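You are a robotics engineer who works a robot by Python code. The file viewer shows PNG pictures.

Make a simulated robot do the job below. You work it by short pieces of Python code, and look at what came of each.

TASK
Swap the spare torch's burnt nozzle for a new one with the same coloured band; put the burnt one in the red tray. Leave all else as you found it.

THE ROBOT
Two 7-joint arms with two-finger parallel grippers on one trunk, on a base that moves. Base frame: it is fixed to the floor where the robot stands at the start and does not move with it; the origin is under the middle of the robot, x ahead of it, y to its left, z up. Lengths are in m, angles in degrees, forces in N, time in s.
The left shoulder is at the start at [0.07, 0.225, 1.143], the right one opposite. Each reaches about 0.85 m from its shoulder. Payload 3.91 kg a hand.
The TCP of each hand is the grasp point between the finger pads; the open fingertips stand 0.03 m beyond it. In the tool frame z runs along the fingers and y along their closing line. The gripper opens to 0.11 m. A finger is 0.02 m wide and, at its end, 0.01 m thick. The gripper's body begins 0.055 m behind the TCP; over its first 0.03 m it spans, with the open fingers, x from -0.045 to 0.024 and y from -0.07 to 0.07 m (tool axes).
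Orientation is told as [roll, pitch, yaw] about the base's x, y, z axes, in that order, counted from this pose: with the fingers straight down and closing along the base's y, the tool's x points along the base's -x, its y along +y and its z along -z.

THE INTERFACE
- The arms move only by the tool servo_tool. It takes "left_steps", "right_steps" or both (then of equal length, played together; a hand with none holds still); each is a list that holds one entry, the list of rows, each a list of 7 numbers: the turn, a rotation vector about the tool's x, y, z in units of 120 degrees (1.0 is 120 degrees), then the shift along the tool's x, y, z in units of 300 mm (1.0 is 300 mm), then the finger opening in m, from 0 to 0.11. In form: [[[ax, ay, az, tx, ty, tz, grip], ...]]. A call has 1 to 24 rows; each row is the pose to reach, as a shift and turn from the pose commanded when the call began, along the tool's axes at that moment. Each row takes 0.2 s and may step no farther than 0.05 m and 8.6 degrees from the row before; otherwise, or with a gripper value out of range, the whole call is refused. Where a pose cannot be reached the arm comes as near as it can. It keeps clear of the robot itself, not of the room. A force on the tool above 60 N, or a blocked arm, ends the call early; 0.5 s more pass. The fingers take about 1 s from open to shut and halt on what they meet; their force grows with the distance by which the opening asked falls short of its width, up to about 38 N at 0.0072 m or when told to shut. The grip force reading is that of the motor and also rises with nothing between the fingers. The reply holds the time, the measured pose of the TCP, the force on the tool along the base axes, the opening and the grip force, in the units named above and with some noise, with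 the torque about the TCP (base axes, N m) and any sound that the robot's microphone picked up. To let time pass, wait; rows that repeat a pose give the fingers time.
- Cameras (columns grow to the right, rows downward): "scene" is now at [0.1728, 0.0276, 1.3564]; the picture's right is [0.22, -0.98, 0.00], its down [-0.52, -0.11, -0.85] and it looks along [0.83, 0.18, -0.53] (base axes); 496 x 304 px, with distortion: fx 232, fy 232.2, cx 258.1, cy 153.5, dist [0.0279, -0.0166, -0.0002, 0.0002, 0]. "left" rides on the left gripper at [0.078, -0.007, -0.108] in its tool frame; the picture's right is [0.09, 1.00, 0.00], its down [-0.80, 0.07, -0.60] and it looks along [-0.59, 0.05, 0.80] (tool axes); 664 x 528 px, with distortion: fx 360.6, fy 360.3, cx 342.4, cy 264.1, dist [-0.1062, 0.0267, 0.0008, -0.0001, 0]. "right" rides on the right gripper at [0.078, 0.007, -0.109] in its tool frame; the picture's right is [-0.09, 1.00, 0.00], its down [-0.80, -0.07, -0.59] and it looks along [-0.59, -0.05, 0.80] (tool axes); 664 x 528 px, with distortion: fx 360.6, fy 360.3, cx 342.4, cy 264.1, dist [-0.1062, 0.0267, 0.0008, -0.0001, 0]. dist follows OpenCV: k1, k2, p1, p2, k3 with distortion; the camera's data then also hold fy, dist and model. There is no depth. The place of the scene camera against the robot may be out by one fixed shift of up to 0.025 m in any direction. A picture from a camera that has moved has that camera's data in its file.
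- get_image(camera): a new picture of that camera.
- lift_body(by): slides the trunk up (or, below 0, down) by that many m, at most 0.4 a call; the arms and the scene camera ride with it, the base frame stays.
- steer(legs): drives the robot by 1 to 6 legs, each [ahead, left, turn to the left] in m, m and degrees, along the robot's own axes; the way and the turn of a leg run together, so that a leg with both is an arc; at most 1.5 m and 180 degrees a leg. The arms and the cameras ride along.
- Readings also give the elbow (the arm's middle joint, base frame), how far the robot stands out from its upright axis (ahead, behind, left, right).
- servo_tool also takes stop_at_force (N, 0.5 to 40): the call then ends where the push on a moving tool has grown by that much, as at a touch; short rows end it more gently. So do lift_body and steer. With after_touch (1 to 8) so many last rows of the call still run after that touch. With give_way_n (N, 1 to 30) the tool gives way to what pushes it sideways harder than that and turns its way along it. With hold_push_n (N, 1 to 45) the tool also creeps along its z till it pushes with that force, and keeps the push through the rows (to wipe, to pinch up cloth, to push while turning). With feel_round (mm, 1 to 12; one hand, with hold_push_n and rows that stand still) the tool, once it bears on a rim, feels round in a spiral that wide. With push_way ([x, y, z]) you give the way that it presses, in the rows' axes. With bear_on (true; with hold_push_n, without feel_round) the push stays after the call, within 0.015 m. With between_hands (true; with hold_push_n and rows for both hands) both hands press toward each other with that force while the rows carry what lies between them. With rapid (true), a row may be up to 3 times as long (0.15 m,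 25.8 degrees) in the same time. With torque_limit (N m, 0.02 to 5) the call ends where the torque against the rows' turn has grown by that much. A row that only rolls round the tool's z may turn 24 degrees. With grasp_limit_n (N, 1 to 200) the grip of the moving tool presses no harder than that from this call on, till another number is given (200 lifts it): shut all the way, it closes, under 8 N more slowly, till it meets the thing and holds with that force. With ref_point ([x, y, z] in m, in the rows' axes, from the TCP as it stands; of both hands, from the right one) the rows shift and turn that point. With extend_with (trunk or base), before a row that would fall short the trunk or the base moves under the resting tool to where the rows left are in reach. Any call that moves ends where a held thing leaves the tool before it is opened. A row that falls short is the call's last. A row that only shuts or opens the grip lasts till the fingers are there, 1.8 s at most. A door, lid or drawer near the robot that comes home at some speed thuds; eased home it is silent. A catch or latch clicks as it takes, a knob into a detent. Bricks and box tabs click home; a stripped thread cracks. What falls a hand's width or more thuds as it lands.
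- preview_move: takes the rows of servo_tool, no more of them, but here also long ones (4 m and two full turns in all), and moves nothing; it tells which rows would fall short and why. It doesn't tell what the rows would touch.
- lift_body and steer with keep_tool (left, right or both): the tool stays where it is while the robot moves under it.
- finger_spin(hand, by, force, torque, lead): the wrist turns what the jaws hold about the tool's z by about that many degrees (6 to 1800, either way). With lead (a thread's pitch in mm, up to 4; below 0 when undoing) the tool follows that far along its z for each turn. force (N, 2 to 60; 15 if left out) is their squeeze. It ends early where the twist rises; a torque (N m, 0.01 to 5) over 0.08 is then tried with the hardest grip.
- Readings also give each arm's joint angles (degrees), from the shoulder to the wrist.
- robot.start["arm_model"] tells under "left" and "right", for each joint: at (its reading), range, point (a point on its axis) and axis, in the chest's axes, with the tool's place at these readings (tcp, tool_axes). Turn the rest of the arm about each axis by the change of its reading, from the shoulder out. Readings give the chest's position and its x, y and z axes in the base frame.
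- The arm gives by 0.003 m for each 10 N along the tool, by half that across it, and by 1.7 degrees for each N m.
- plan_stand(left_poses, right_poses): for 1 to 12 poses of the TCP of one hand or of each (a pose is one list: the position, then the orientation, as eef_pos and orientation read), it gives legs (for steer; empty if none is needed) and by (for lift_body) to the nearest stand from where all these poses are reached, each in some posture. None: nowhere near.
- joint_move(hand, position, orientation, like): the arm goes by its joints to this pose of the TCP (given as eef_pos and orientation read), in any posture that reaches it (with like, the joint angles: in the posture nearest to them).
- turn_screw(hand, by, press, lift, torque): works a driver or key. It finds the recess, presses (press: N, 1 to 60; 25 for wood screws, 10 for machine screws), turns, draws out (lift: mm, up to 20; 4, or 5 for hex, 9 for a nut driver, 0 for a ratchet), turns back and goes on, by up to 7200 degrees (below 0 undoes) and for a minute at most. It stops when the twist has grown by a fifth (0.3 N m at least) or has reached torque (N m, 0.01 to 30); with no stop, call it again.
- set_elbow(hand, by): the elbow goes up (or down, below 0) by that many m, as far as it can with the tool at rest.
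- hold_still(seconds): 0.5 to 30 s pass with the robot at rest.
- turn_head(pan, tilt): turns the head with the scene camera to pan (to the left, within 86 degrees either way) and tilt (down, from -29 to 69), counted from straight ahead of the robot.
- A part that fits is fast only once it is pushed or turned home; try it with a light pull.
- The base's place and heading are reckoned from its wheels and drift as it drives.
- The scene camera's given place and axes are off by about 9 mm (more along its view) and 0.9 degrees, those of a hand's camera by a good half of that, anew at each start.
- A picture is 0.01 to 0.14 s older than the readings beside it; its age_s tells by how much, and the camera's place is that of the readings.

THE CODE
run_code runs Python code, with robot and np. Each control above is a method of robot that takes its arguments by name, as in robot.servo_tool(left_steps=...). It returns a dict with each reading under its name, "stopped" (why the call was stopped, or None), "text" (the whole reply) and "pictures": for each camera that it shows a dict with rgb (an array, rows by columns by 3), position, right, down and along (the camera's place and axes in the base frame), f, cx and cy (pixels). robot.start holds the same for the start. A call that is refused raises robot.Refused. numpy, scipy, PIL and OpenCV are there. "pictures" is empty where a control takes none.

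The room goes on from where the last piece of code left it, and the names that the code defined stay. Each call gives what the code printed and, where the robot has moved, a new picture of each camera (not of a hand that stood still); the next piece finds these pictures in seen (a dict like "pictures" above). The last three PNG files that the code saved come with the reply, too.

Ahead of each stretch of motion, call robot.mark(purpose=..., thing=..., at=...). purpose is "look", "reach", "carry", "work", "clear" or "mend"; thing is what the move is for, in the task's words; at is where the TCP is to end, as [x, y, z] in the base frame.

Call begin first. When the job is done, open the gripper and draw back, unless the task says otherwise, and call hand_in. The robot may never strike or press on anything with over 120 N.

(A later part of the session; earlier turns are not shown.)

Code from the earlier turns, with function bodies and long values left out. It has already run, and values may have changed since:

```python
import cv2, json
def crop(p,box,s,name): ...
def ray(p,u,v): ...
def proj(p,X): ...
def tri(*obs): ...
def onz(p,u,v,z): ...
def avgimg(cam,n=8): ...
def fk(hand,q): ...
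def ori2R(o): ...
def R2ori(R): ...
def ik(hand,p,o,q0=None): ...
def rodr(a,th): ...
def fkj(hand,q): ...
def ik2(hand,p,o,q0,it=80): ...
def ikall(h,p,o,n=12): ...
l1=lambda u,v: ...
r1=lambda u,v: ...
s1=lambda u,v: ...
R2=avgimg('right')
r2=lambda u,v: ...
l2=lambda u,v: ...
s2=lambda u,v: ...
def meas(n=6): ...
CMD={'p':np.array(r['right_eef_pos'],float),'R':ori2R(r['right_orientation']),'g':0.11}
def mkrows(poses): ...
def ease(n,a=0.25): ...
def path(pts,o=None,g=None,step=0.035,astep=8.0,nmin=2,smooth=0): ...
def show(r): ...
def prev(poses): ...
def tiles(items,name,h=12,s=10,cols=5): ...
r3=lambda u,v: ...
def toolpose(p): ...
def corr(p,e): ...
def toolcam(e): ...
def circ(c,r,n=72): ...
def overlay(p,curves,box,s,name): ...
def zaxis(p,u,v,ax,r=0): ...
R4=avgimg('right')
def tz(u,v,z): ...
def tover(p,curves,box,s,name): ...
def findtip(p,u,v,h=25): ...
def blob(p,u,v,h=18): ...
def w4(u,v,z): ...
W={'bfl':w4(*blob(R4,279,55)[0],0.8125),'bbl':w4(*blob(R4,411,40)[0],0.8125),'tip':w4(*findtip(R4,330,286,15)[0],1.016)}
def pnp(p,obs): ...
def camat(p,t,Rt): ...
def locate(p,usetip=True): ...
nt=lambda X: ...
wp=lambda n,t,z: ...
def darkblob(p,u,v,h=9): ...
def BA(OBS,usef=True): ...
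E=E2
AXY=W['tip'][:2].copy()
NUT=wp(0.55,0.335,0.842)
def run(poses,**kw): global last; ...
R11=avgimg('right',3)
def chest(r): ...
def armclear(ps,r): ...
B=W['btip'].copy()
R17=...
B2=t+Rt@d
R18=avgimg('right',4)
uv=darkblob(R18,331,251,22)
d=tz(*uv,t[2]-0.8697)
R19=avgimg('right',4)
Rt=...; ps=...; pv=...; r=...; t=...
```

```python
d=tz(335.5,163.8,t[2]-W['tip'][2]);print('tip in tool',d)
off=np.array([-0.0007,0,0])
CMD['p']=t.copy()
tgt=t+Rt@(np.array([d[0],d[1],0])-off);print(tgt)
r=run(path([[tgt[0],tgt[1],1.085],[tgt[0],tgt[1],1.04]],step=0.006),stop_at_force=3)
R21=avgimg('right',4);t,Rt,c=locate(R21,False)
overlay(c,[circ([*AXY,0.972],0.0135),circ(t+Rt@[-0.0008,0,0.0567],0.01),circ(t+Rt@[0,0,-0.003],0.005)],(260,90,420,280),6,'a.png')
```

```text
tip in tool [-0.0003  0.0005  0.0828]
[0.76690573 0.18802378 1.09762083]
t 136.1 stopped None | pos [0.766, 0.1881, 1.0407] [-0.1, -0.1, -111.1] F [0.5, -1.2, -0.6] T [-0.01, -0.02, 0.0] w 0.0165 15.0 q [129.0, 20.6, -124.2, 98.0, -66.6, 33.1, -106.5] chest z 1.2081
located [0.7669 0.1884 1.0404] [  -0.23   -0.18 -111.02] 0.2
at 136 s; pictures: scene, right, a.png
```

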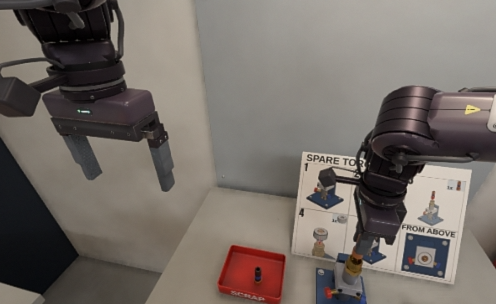

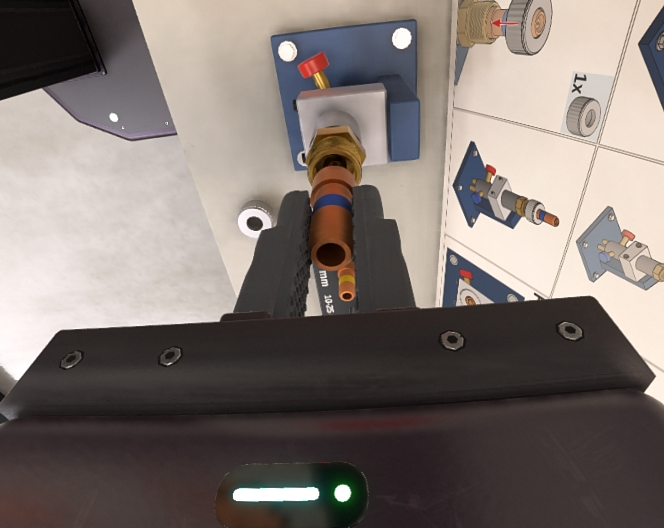

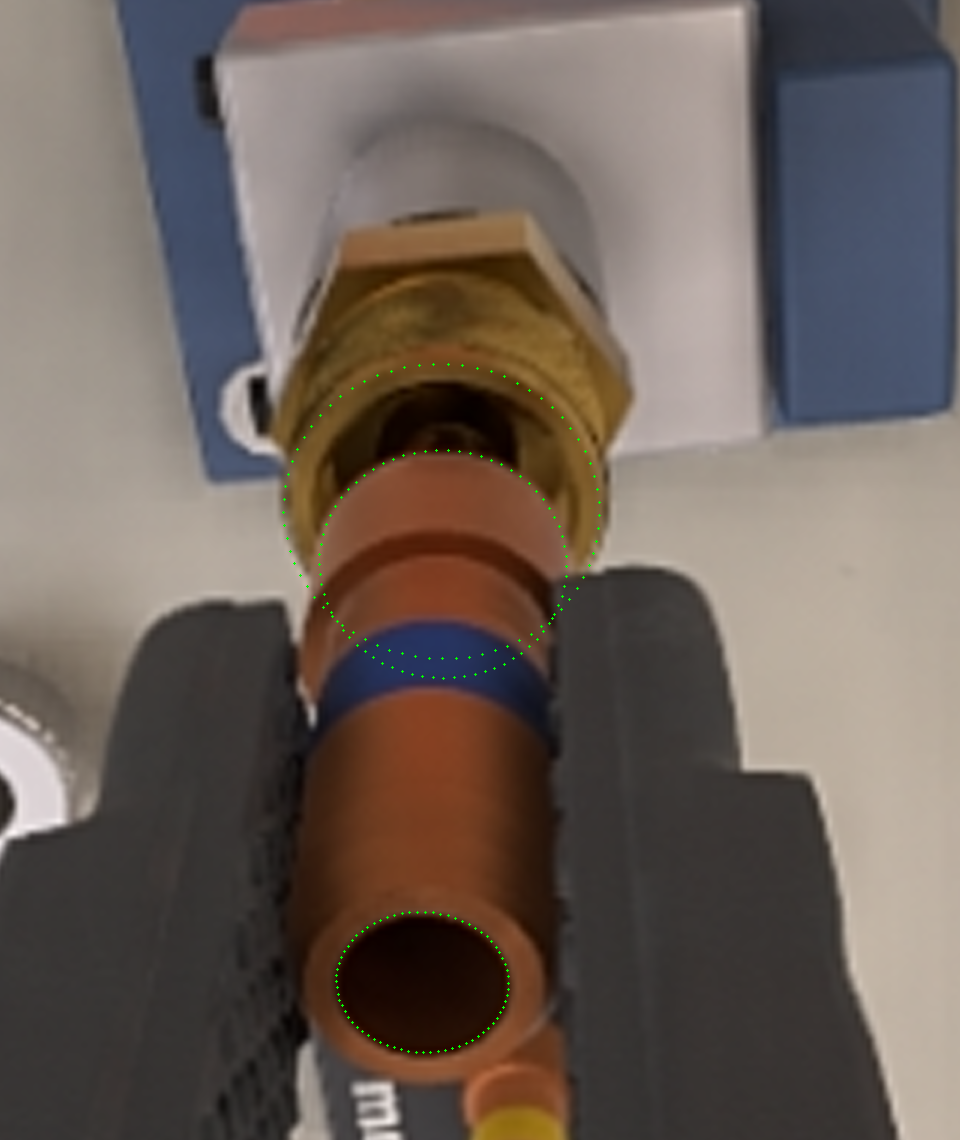

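```python
r=run(path([CMD['p']+[-0.0002,-0.0003,-0.031]],step=0.004),stop_at_force=6)
R22=avgimg('right',4);t,Rt,c=locate(R22,False)
overlay(c,[circ(W['tip'],0.003,24),circ(t+Rt@[0,0,-0.003],0.005)],(240,120,440,340),5,'a.png')
```

```text
t 139.1 stopped stopped in row 11 (right hand): the force on the tool changed by as much as was asked; the commanded pose now lies on the row's line, as far along as the tool got | pos [0.7655, 0.1882, 1.0138] [0.0, -0.2, -111.1] F [0.5, -1.3, 2.9] T [-0.07, 0.0, 0.02] w 0.0165 14.8 q [125.9, 20.7, -124.9, 98.5, -64.7, 29.7, -105.6] chest z 1.2081
["stopped in row 11 (right hand): the force on the tool changed by as much as was asked; the commanded pose now lies on the row's line, as far along as the tool got"]
located [0.7662 0.1884 1.0134] [  -0.03   -0.23 -111.01] 0.8
at 139 s; pictures: scene, right, a.png
```

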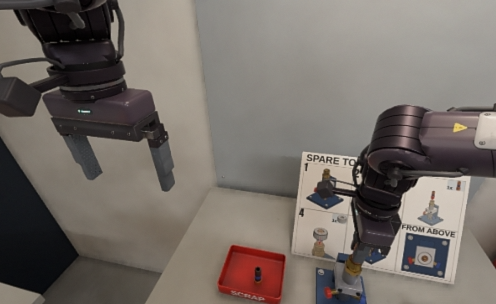

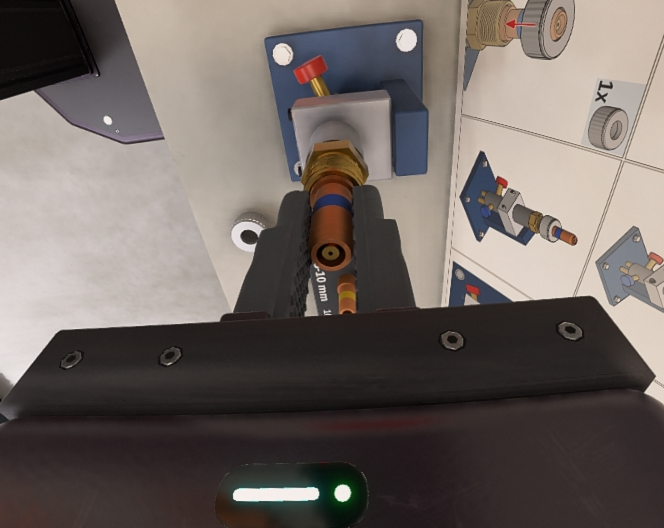

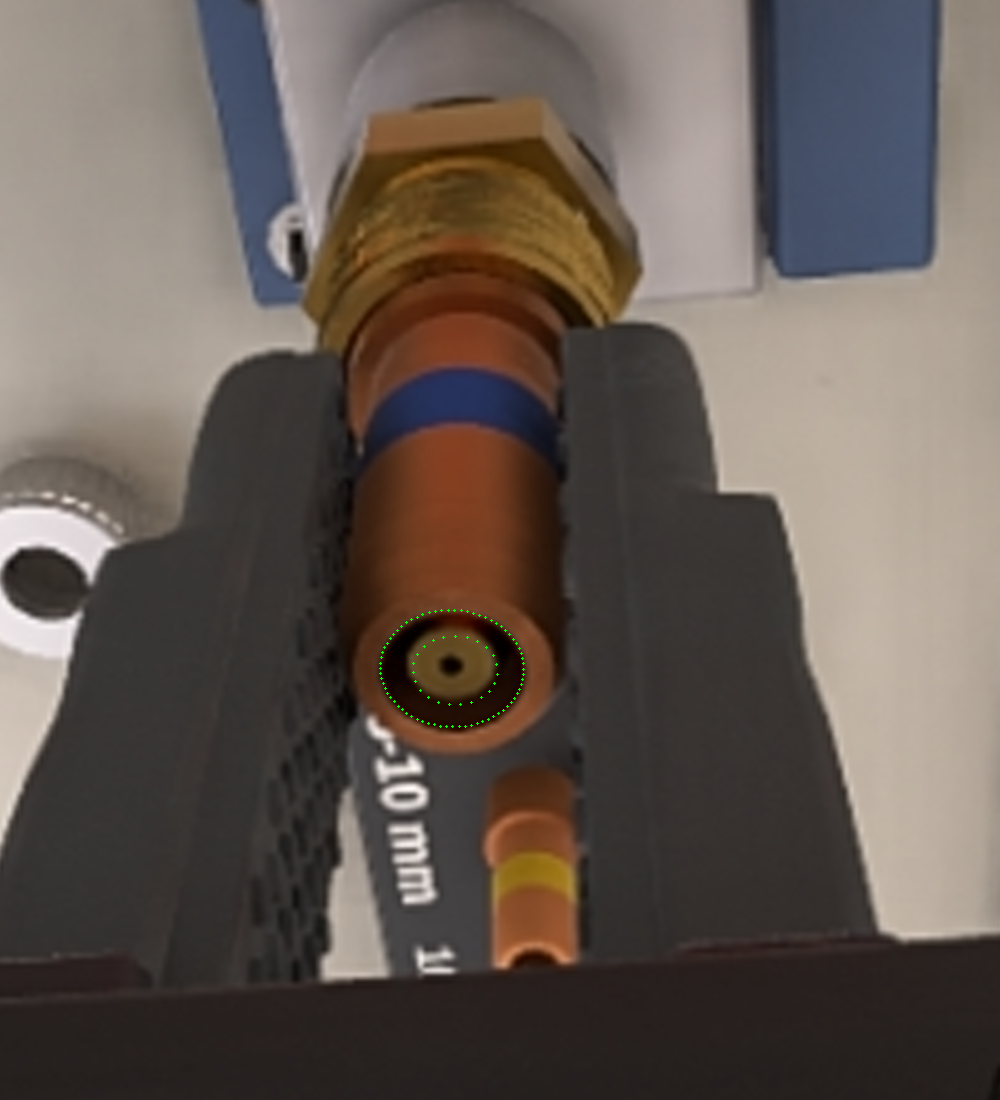

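```python
robot.mark(purpose='clear',thing="new nozzle with the blue band",at=[float(x) for x in CMD['p']])
r=run([(CMD['p'],CMD['R'],0.034)])
R23=avgimg('right',4)
NP=np.array([0.633,0.1205,0.8325])
robot.mark(purpose='reach',thing="spare torch's nozzle nut",at=[float(x) for x in NP])
p0=CMD['p']
ps=path([[p0[0],p0[1],1.10],[NUT[0],NUT[1]+0.001,1.05],[NUT[0],NUT[1]+0.001,0.868]],o=[0,0,-85],g=0.058,smooth=2,step=0.033)
print(np.array([nt(p[0]) for p in ps]).T)
r=run(ps)
R24=avgimg('right',4);t,Rt=toolpose(R24);c=corr(R24,E);print(t)
overlay(c,[circ([NP[0],NP[1],0.818],0.009,36),circ([NP[0],NP[1],0.80],0.019)],(260,110,420,270),6,'a.png')
crop(R23,(240,120,440,340),4,'b.png')
```

```text
t 139.8 stopped None | pos [0.7658, 0.1882, 1.0128] [-0.1, -0.2, -111.1] F [-0.5, -0.9, -0.2] T [-0.03, 0.01, 0.02] w 0.0337 0.1 q [125.8, 20.6, -124.9, 98.5, -64.7, 29.7, -105.5] chest z 1.2081
[[0.652 0.652 0.652 0.647 0.628 0.607 0.587 0.57  0.558 0.553 0.55  0.55  0.55  0.55  0.55  0.55 ]
 [0.446 0.446 0.446 0.441 0.421 0.398 0.376 0.358 0.345 0.339 0.336 0.336 0.336 0.336 0.336 0.336]
 [1.018 1.03  1.049 1.075 1.084 1.078 1.068 1.049 1.023 0.993 0.962 0.931 0.903 0.884 0.872 0.868]]
t 143.5 stopped None | pos [0.6332, 0.1212, 0.868] [-0.1, 0.0, -85.2] F [-0.2, 0.2, -0.4] T [0.01, 0.0, 0.03] w 0.0567 0.1 q [105.9, 48.9, -124.9, 119.0, -65.1, -1.7, -139.0] chest z 1.2082
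[0.63500371 0.12125949 0.86582166]
at 143 s; pictures: scene, right, a.png, b.png
```

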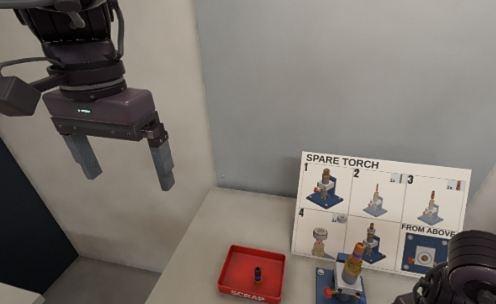

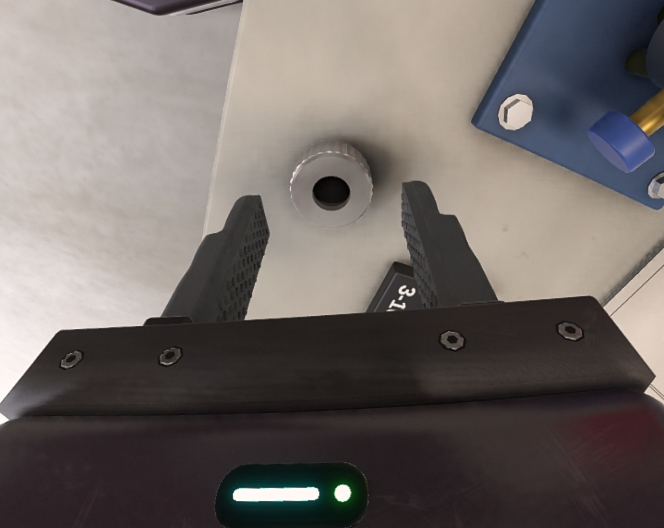

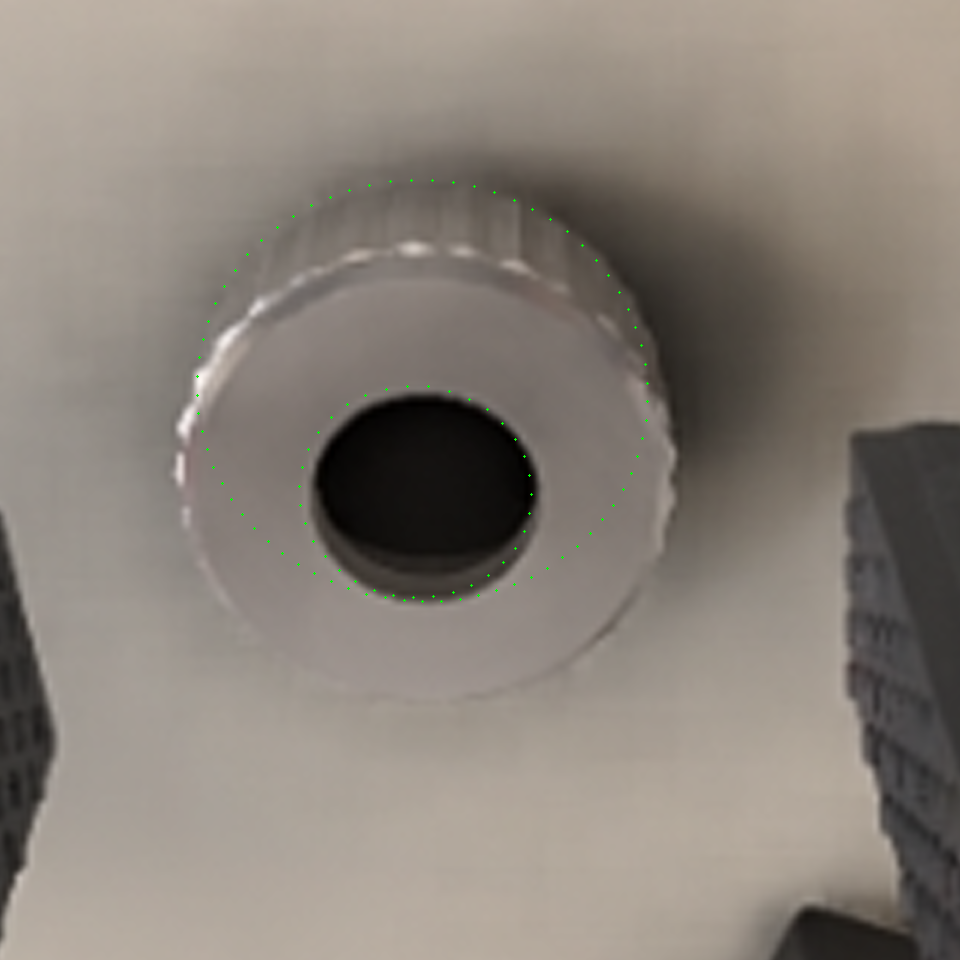

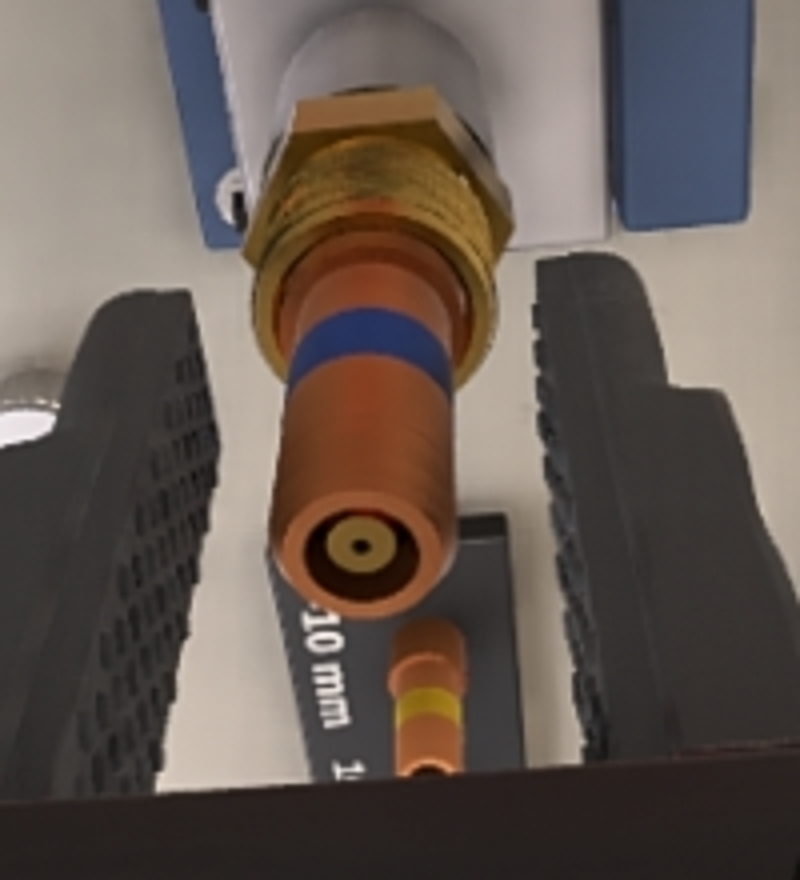

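```python
t=(t+np.array(r['right_eef_pos']))/2;d=tz(330.7,193,t[2]-0.818);print(d)
tg=t+Rt@d;CMD['p']=t.copy()
r=run(path([[tg[0],tg[1],0.8325]],g=0.048,step=0.011))
R25=avgimg('right',4)
def hole(p,u,v,h=32):
    a=p['rgb'][v-h:v+h,u-h:u+h].astype(float).mean(2);m=(a<0.5*np.median(a[:4])+0.5*70).astype(np.uint8)
    n,lab,st,cen=cv2.connectedComponentsWithStats(m);i=lab[h,h];return cen[i]+[u-h,v-h],st[i]
print(hole(R11,332,222));uv,st=hole(R25,332,222);d=tz(*uv,0.0148);print(uv,st,d)
if np.linalg.norm(d[:2])<0.002:
    r=run([(CMD['p'],CMD['R'],0.0)],grasp_limit_n=20)
R26=avgimg('right',4);uv,st=hole(R26,332,222);print(uv,st,tz(*uv,0.0148))
tover(R26,[circ([0,0,0.0148],0.009,36),circ([0,0,0.0328],0.019)],(260,140,420,290),6,'a.png')
```

```text
[-0.0014 -0.0014  0.0489]
t 145.4 stopped None | pos [0.6288, 0.1189, 0.8319] [0.0, 0.0, -85.1] F [0.6, -0.3, -0.7] T [0.02, 0.01, -0.01] w 0.0488 0.1 q [101.3, 48.3, -126.8, 116.7, -61.1, -5.7, -141.0] chest z 1.2082
(array([331.13774105, 224.5785124 ]), array([   8,   15,   47,   40, 1452], dtype=int32))
[340.14941741 227.82659356] [  17   18   47   40 1459] [-0.0004  0.0033  0.0148]
[340.15189003 227.8467354 ] [  18   18   46   40 1455] [-0.0004  0.0033  0.0148]
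at 145 s; pictures: scene, right, a.png
```

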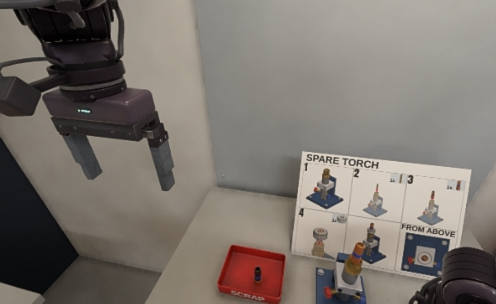

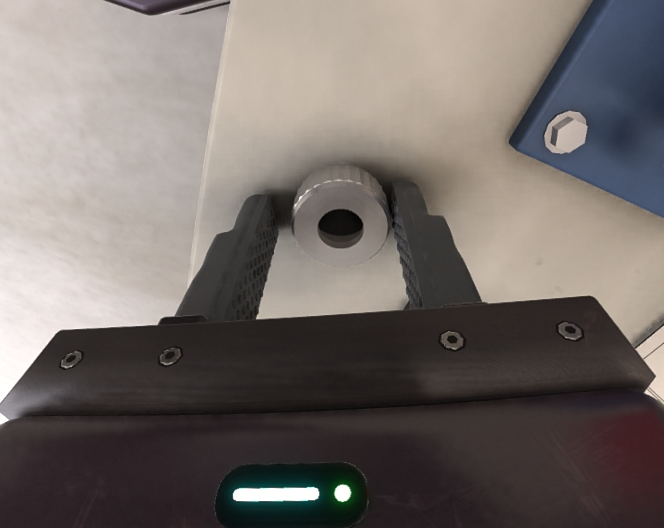

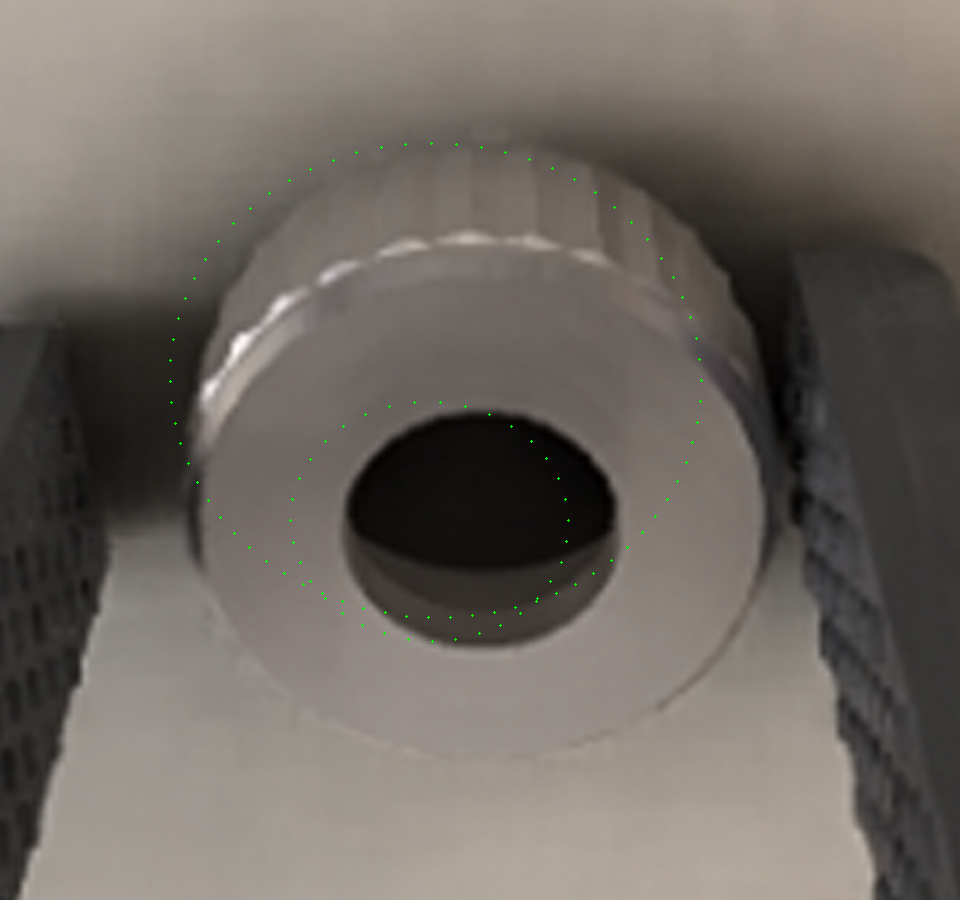

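```python
CMD['p']=(toolpose(R25)[0]+np.array(r['right_eef_pos']))/2
p1=CMD['p']+CMD['R']@[-0.0003,0.003,0]
r=run([(p1,CMD['R'],0.046),(p1,CMD['R'],0.0)],grasp_limit_n=20)
R26=avgimg('right',4);uv,st=hole(R26,332,224);print(uv,st,tz(*uv,0.0148))
if 0.035<r['right_width']<0.039 and r['right_gripper_force']>10:
    robot.mark(purpose='carry',thing="spare torch's nozzle nut",at=[float(AXY[0]),float(AXY[1]),1.002])
    p0=CMD['p']
    ps=path([[p0[0],p0[1],1.06],[*AXY,1.10],[*AXY,1.058]],smooth=2,step=0.03)
    print(np.array([nt(p[0]) for p in ps]).T)
    r=run(ps)
    R27=avgimg('right');t,Rt,c=locate(R27,False)
    overlay(c,[circ([*AXY,0.972],0.0135),circ(t+Rt@[0,0,0.0148],0.009,36),circ(t+Rt@[0,0,0.0328],0.019)],(260,90,420,280),6,'a.png')
```

```text
t 146.9 stopped None | pos [0.6332, 0.1205, 0.8323] [0.5, 0.1, -85.2] F [0.8, 0.1, 3.5] T [0.02, 0.07, 0.01] w 0.0373 18.8 q [101.2, 47.9, -126.5, 116.4, -61.0, -5.6, -140.8] chest z 1.2082
[331.22312373 229.73360379] [   9   17   46   42 1479] [-0.0009 -0.0003  0.0148]
[[0.55  0.55  0.55  0.55  0.55  0.55  0.551 0.554 0.558 0.567 0.581 0.598 0.616 0.635 0.648 0.651 0.651 0.651]
 [0.334 0.334 0.334 0.334 0.334 0.334 0.335 0.338 0.342 0.353 0.368 0.387 0.407 0.427 0.442 0.445 0.445 0.445]
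 [0.835 0.844 0.86  0.882 0.91  0.939 0.967 0.995 1.023 1.048 1.067 1.079 1.086 1.09  1.085 1.071 1.061 1.058]]
t 151.4 stopped None | pos [0.7668, 0.1896, 1.0597] [0.1, -0.2, -85.2] F [0.3, 0.2, 0.1] T [0.0, -0.02, 0.0] w 0.0373 17.9 q [129.5, 21.3, -121.5, 97.2, -70.1, 33.9, -133.8] chest z 1.2075
located [0.7668 0.1895 1.0599] [  0.14  -0.11 -85.22] 0.2
at 151 s; pictures: scene, right, a.png
```

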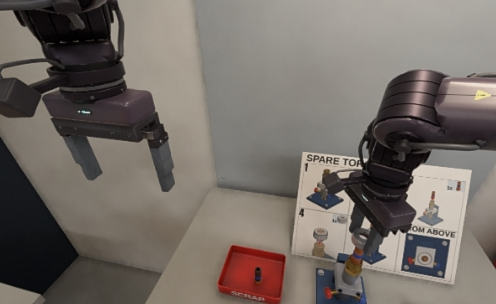

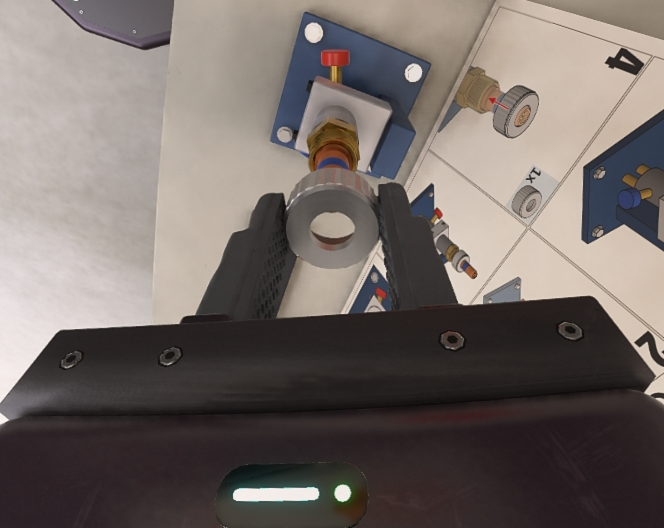

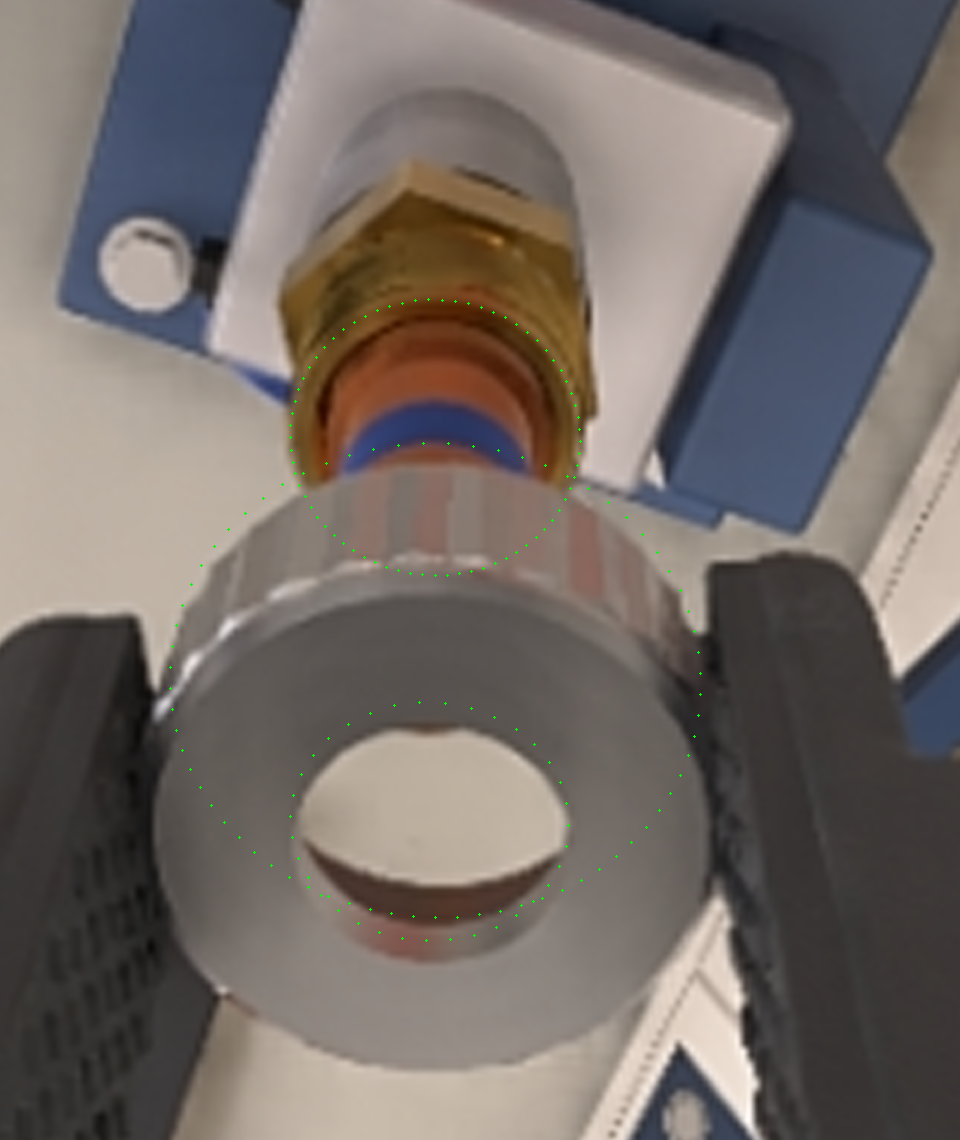

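```python
off=tz(331.7,230.6,0.014);print(off,tz(331.7,230.6,0.013))
tgt=np.r_[AXY,0]-Rt@np.array([off[0],off[1],0]);print(tgt,t)
CMD['p']=t.copy()
r=run(path([[tgt[0],tgt[1],1.052],[tgt[0],tgt[1],1.034]],step=0.006),stop_at_force=3)
R28=avgimg('right',4);t,Rt,c=locate(R28,False)
overlay(c,[circ([*AXY,0.972],0.0135),circ([*AXY,1.0168],0.005,30)],(260,110,420,290),6,'a.png')
e=(t+Rt@off)[:2]-AXY;print('err',e)
if not r['stopped'] and np.linalg.norm(e)<0.0015:
    p0=CMD['p']-np.r_[e*0.7,0]
    r=run(path([p0-[0,0,0.002],[p0[0],p0[1],0.997]],step=0.004),stop_at_force=4)
    R29=avgimg('right',4);t,Rt,c=locate(R29,False)
    overlay(c,[circ([*AXY,0.970],0.019),circ([*AXY,1.0168],0.005,30)],(240,120,440,340),5,'b.png')
```

```text
[-0.0008 -0.      0.014 ] [-0.0002  0.      0.013 ]
[ 0.76570146  0.18800153 -0.00000153] [0.76680108 0.18952364 1.05990452]
t 153.0 stopped None | pos [0.7657, 0.1866, 1.0333] [0.1, -0.2, -85.2] F [-0.1, -0.5, -0.7] T [-0.01, 0.02, -0.01] w 0.0373 18.7 q [126.7, 21.9, -122.4, 98.1, -68.1, 30.7, -133.0] chest z 1.2075
located [0.7663 0.1863 1.033 ] [  0.15  -0.05 -85.19] 0.2
err [ 0.00067159 -0.00175608]
at 153 s; pictures: scene, right, a.png
```

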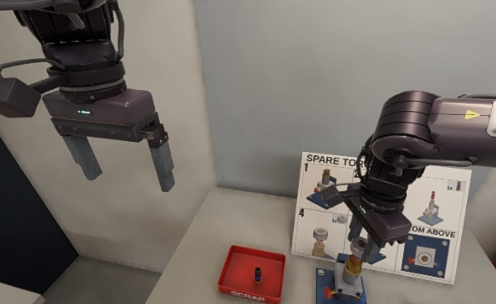

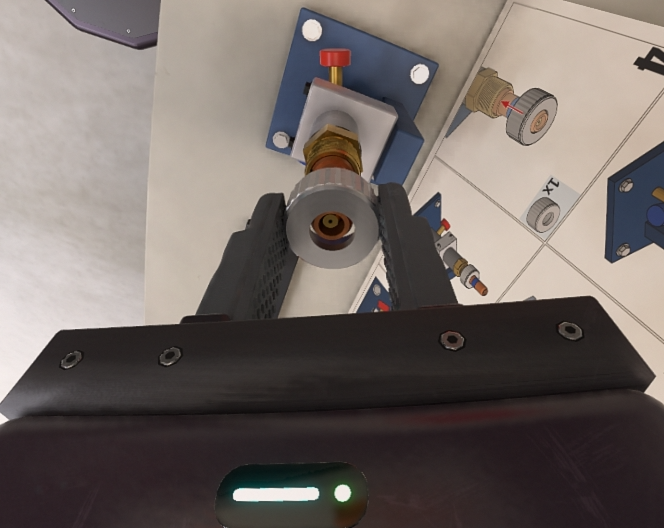

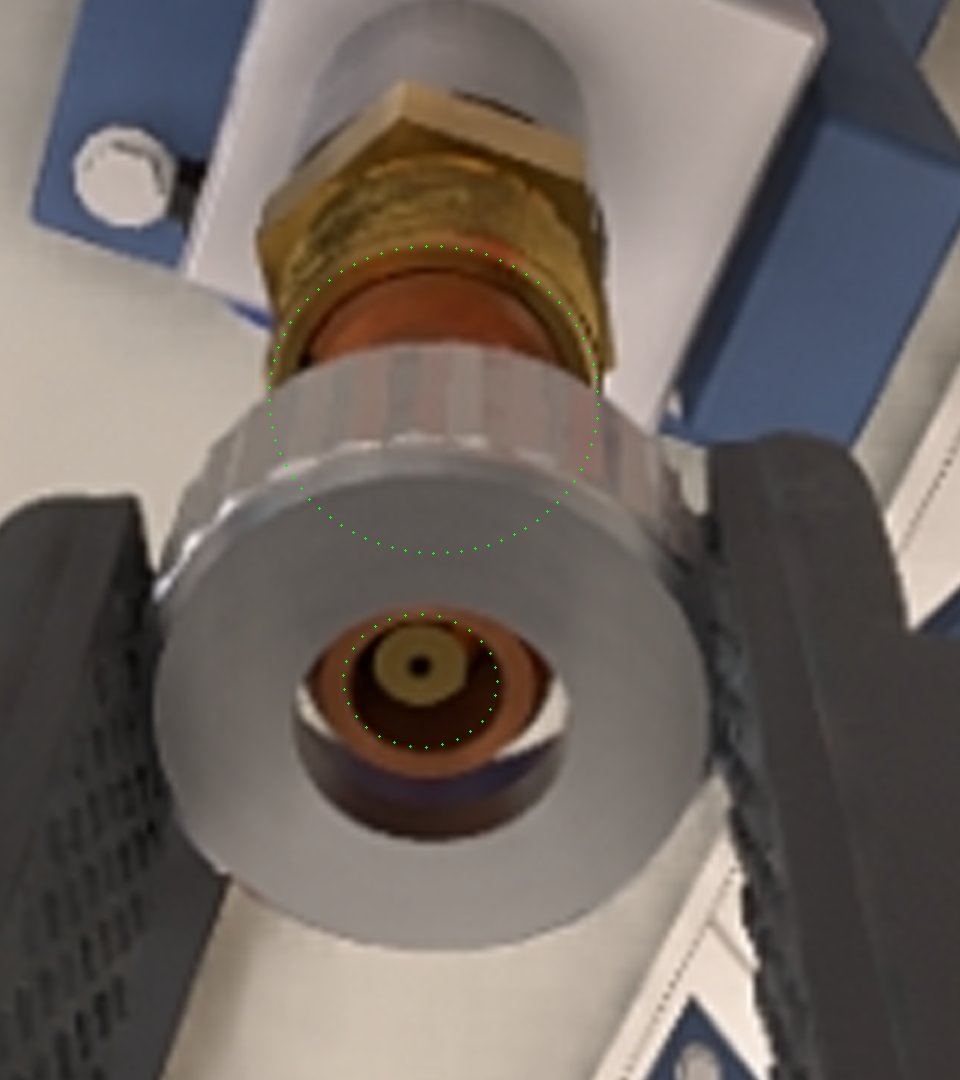

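```python
p0=CMD['p']-np.r_[e*0.7,0]
r=run(path([p0-[0,0,0.002],[p0[0],p0[1],0.997]],step=0.004),stop_at_force=4)
R29=avgimg('right',4);t,Rt,c=locate(R29,False);print((t+Rt@off)[:2]-AXY)
overlay(c,[circ([*AXY,0.970],0.019),circ([*AXY,1.0168],0.005,30)],(240,120,440,340),5,'b.png')
```

```text
t 156.1 stopped stopped in row 13 (right hand): the force on the tool changed by as much as was asked; the commanded pose now lies on the row's line, as far along as the tool got | pos [0.7645, 0.1891, 0.999] [0.1, -0.2, -85.2] F [-0.9, -1.1, -1.2] T [-0.03, -0.02, 0.0] w 0.0369 18.2 q [122.9, 21.7, -123.3, 98.8, -65.6, 26.6, -131.6] chest z 1.2075
["stopped in row 13 (right hand): the force on the tool changed by as much as was asked; the commanded pose now lies on the row's line, as far along as the tool got"]
located [0.7654 0.1885 0.9988] [  0.16  -0.11 -85.18] 0.2
[-0.00026311  0.00043601]
at 156 s; pictures: scene, right, b.png
```

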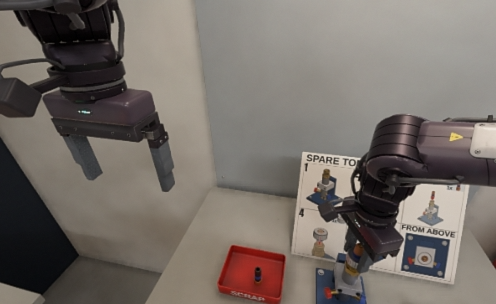

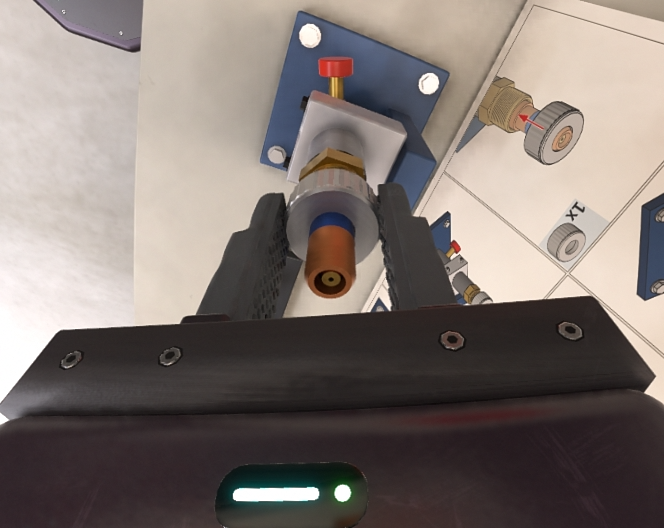

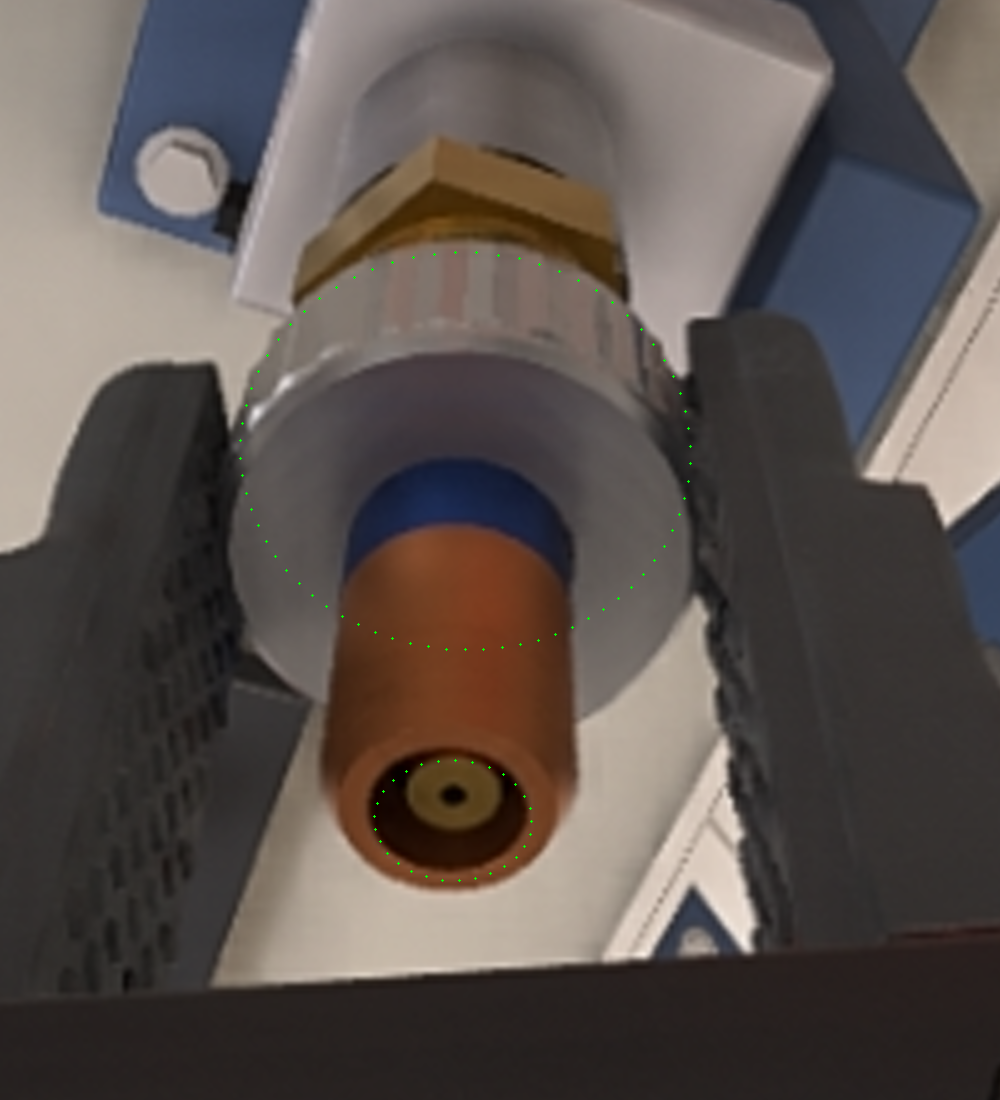

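```python
print('nut bottom',zaxis(c,240+462/5,120+240/5,AXY,0.019), 'orig',zaxis(locate(R4)[2],240+462/5,120+221/5,AXY,0.019))
robot.mark(purpose='work',thing="spare torch's nozzle nut",at=[float(AXY[0]),float(AXY[1]),0.993])
r=robot.finger_spin(hand='right',by=720,force=15,torque=0.25,lead=1.5);last=r
show(r);print(r['text'].split('head pan')[1])
R30=avgimg('right');t,Rt,c=locate(R30,False);print(Rt.T@(W['tip']-t))
overlay(c,[circ([*AXY,0.966],0.019),circ([*AXY,1.0168],0.005,30)],(240,120,440,340),5,'a.png')
```

```text
located [0.7656 0.1876 0.9948] [  -0.18   -0.19 -111.28] 0.4
nut bottom [0.7658 0.2062 0.9674] orig [0.774  0.2043 0.962 ]
t 184.2 stopped None | pos [0.7657, 0.1875, 0.997] [-0.1, 0.2, 94.9] F [0.4, -1.0, -0.8] T [0.04, -0.01, 0.0] w 0.0566 0.1 q [107.0, 27.0, -102.8, 94.9, -83.9, 14.2, 41.5] chest z 1.2074
, tilt: [12.5, 31.7]
fingers rolled: 720.0
strokes: 5
located [0.764  0.1869 0.998 ] [-0.06  0.33 95.07] 7.5
[-0.0000471  -0.00176205 -0.01674423]
at 184 s; pictures: scene, right, a.png
```

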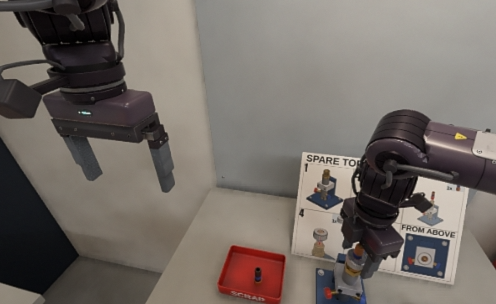

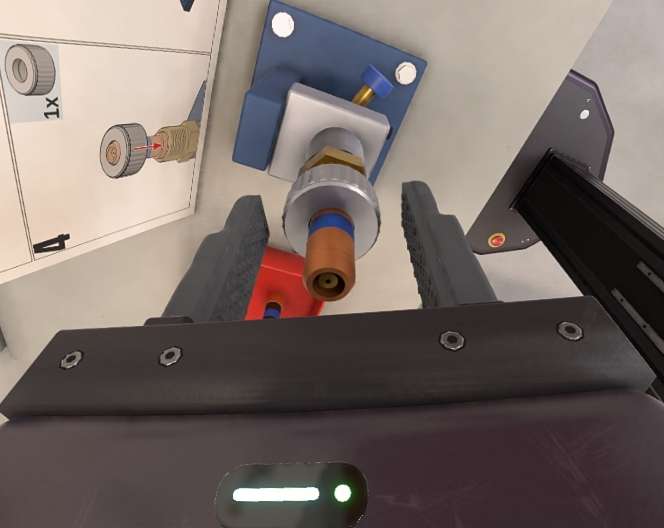

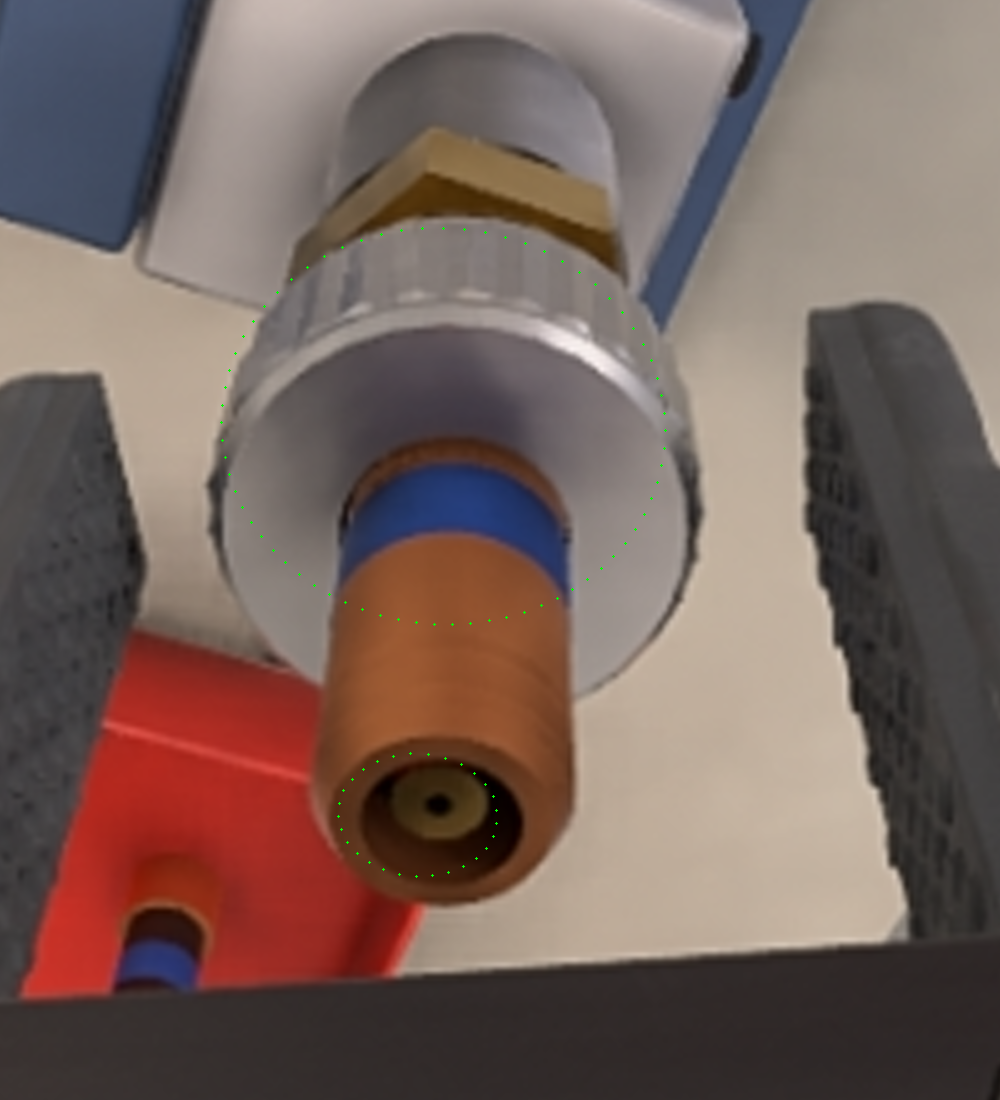

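```python
r=robot.finger_spin(hand='right',by=1080,force=20,torque=1.0,lead=1.5);last=r
show(r);print(r['text'].split('head pan')[1])
R31=avgimg('right');print(toolpose(R31)[0])
crop(R31,(240,120,440,340),5,'a.png')
```

```text
t 224.7 stopped it turns too hard, or the strokes slip, at about 0.78 N m | pos [0.765, 0.1863, 0.9946] [0.1, 0.5, 51.7] F [0.1, 0.0, -0.3] T [0.03, -0.01, -0.01] w 0.0561 0.1 q [106.0, 26.9, -101.8, 94.2, -84.9, 13.8, 84.0] chest z 1.2074
, tilt: [12.5, 31.7]
fingers rolled: 727.0
strokes: 7
stopped: it turns too hard, or the strokes slip, at about 0.78 N m
[0.76596008 0.18651951 0.99473395]
at 225 s; pictures: scene, right, a.png
```

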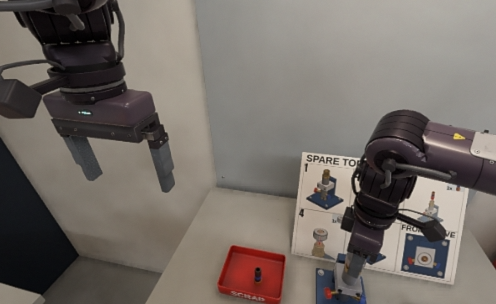

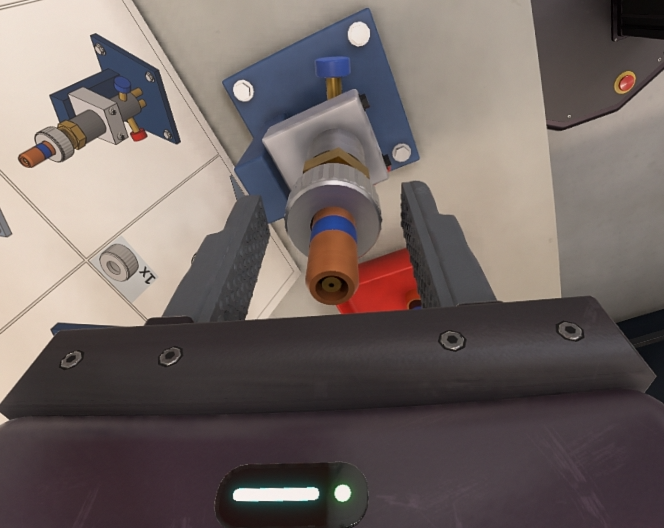

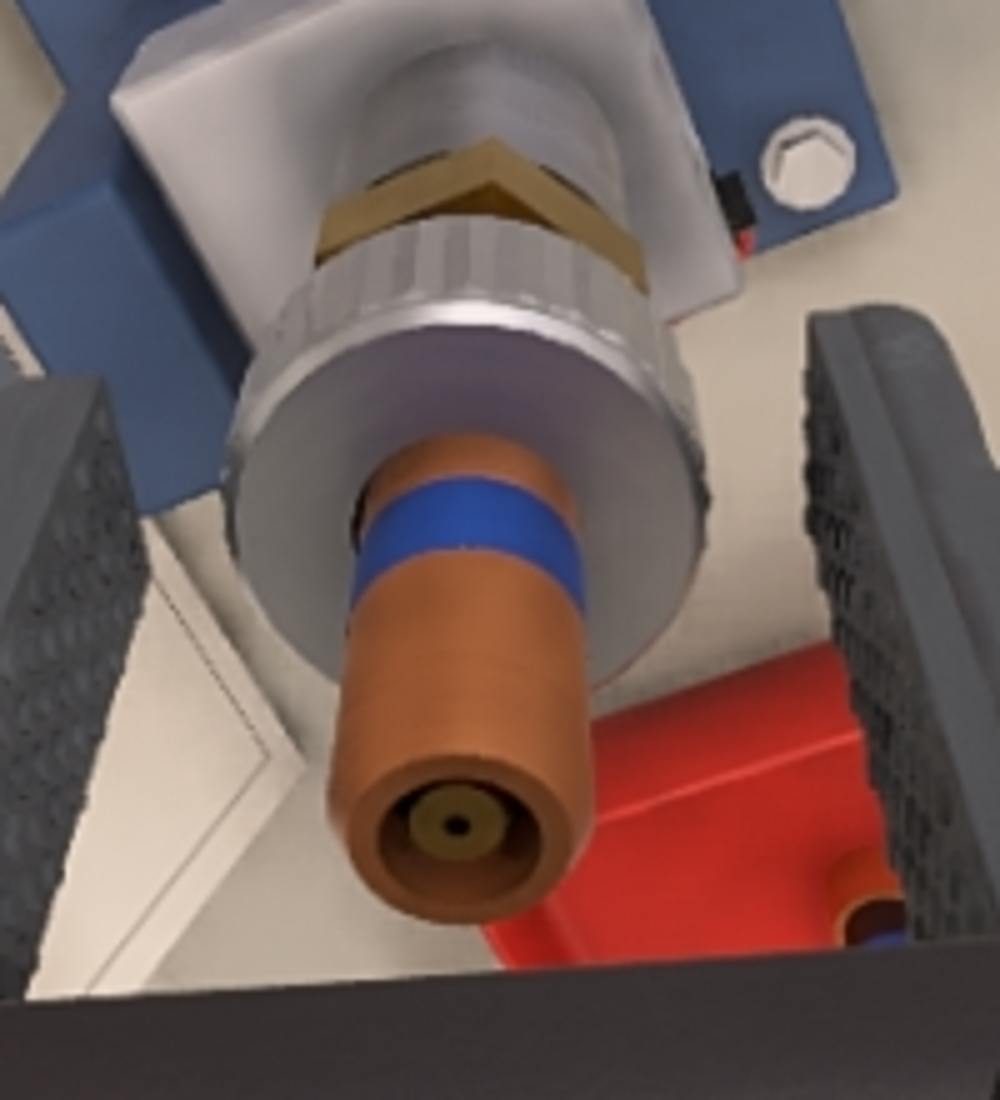

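```python
t,Rt=toolpose(R31);CMD['p']=t.copy();CMD['R']=ori2R([0,0.1,51.7]);CMD['g']=0.056
H=wp(0.54,0.47,1.15)
ps=path([[t[0],t[1],1.13],H],o=[0,0,-15],smooth=2,step=0.025)
print(np.array([nt(p[0]) for p in ps]).T)
pv=robot.preview_move(right_steps=[mkrows(ps)])['text'];print(pv)
if 'every row is in reach' in pv:
    robot.mark(purpose='clear',thing="spare torch",at=[float(x) for x in H])
    r=run(ps)
    R32=avgimg('right');crop(R32,(20,90,600,330),2.4,'a.png');crop(R2,(20,90,600,330),2.4,'b.png')
    L32=avgimg('left');crop(L32,(0,80,320,240),4,'c.png')
```

```text
[[0.651 0.651 0.651 0.651 0.65  0.646 0.635 0.616 0.594 0.572 0.554 0.543 0.54 ]
 [0.444 0.444 0.444 0.444 0.444 0.445 0.448 0.452 0.457 0.463 0.467 0.469 0.47 ]
 [0.998 1.01  1.028 1.052 1.075 1.099 1.119 1.132 1.14  1.144 1.147 1.149 1.15 ]]
every row is in reach
t 227.7 stopped None | pos [0.6686, 0.2513, 1.1499] [-0.3, 0.1, -15.4] F [-0.4, -0.6, -0.6] T [0.0, 0.02, -0.01] w 0.0561 0.1 q [146.2, 25.8, -112.2, 115.1, -73.0, 46.9, 171.0] chest z 1.2087
at 228 s; pictures: scene, right, a.png, b.png, c.png
```

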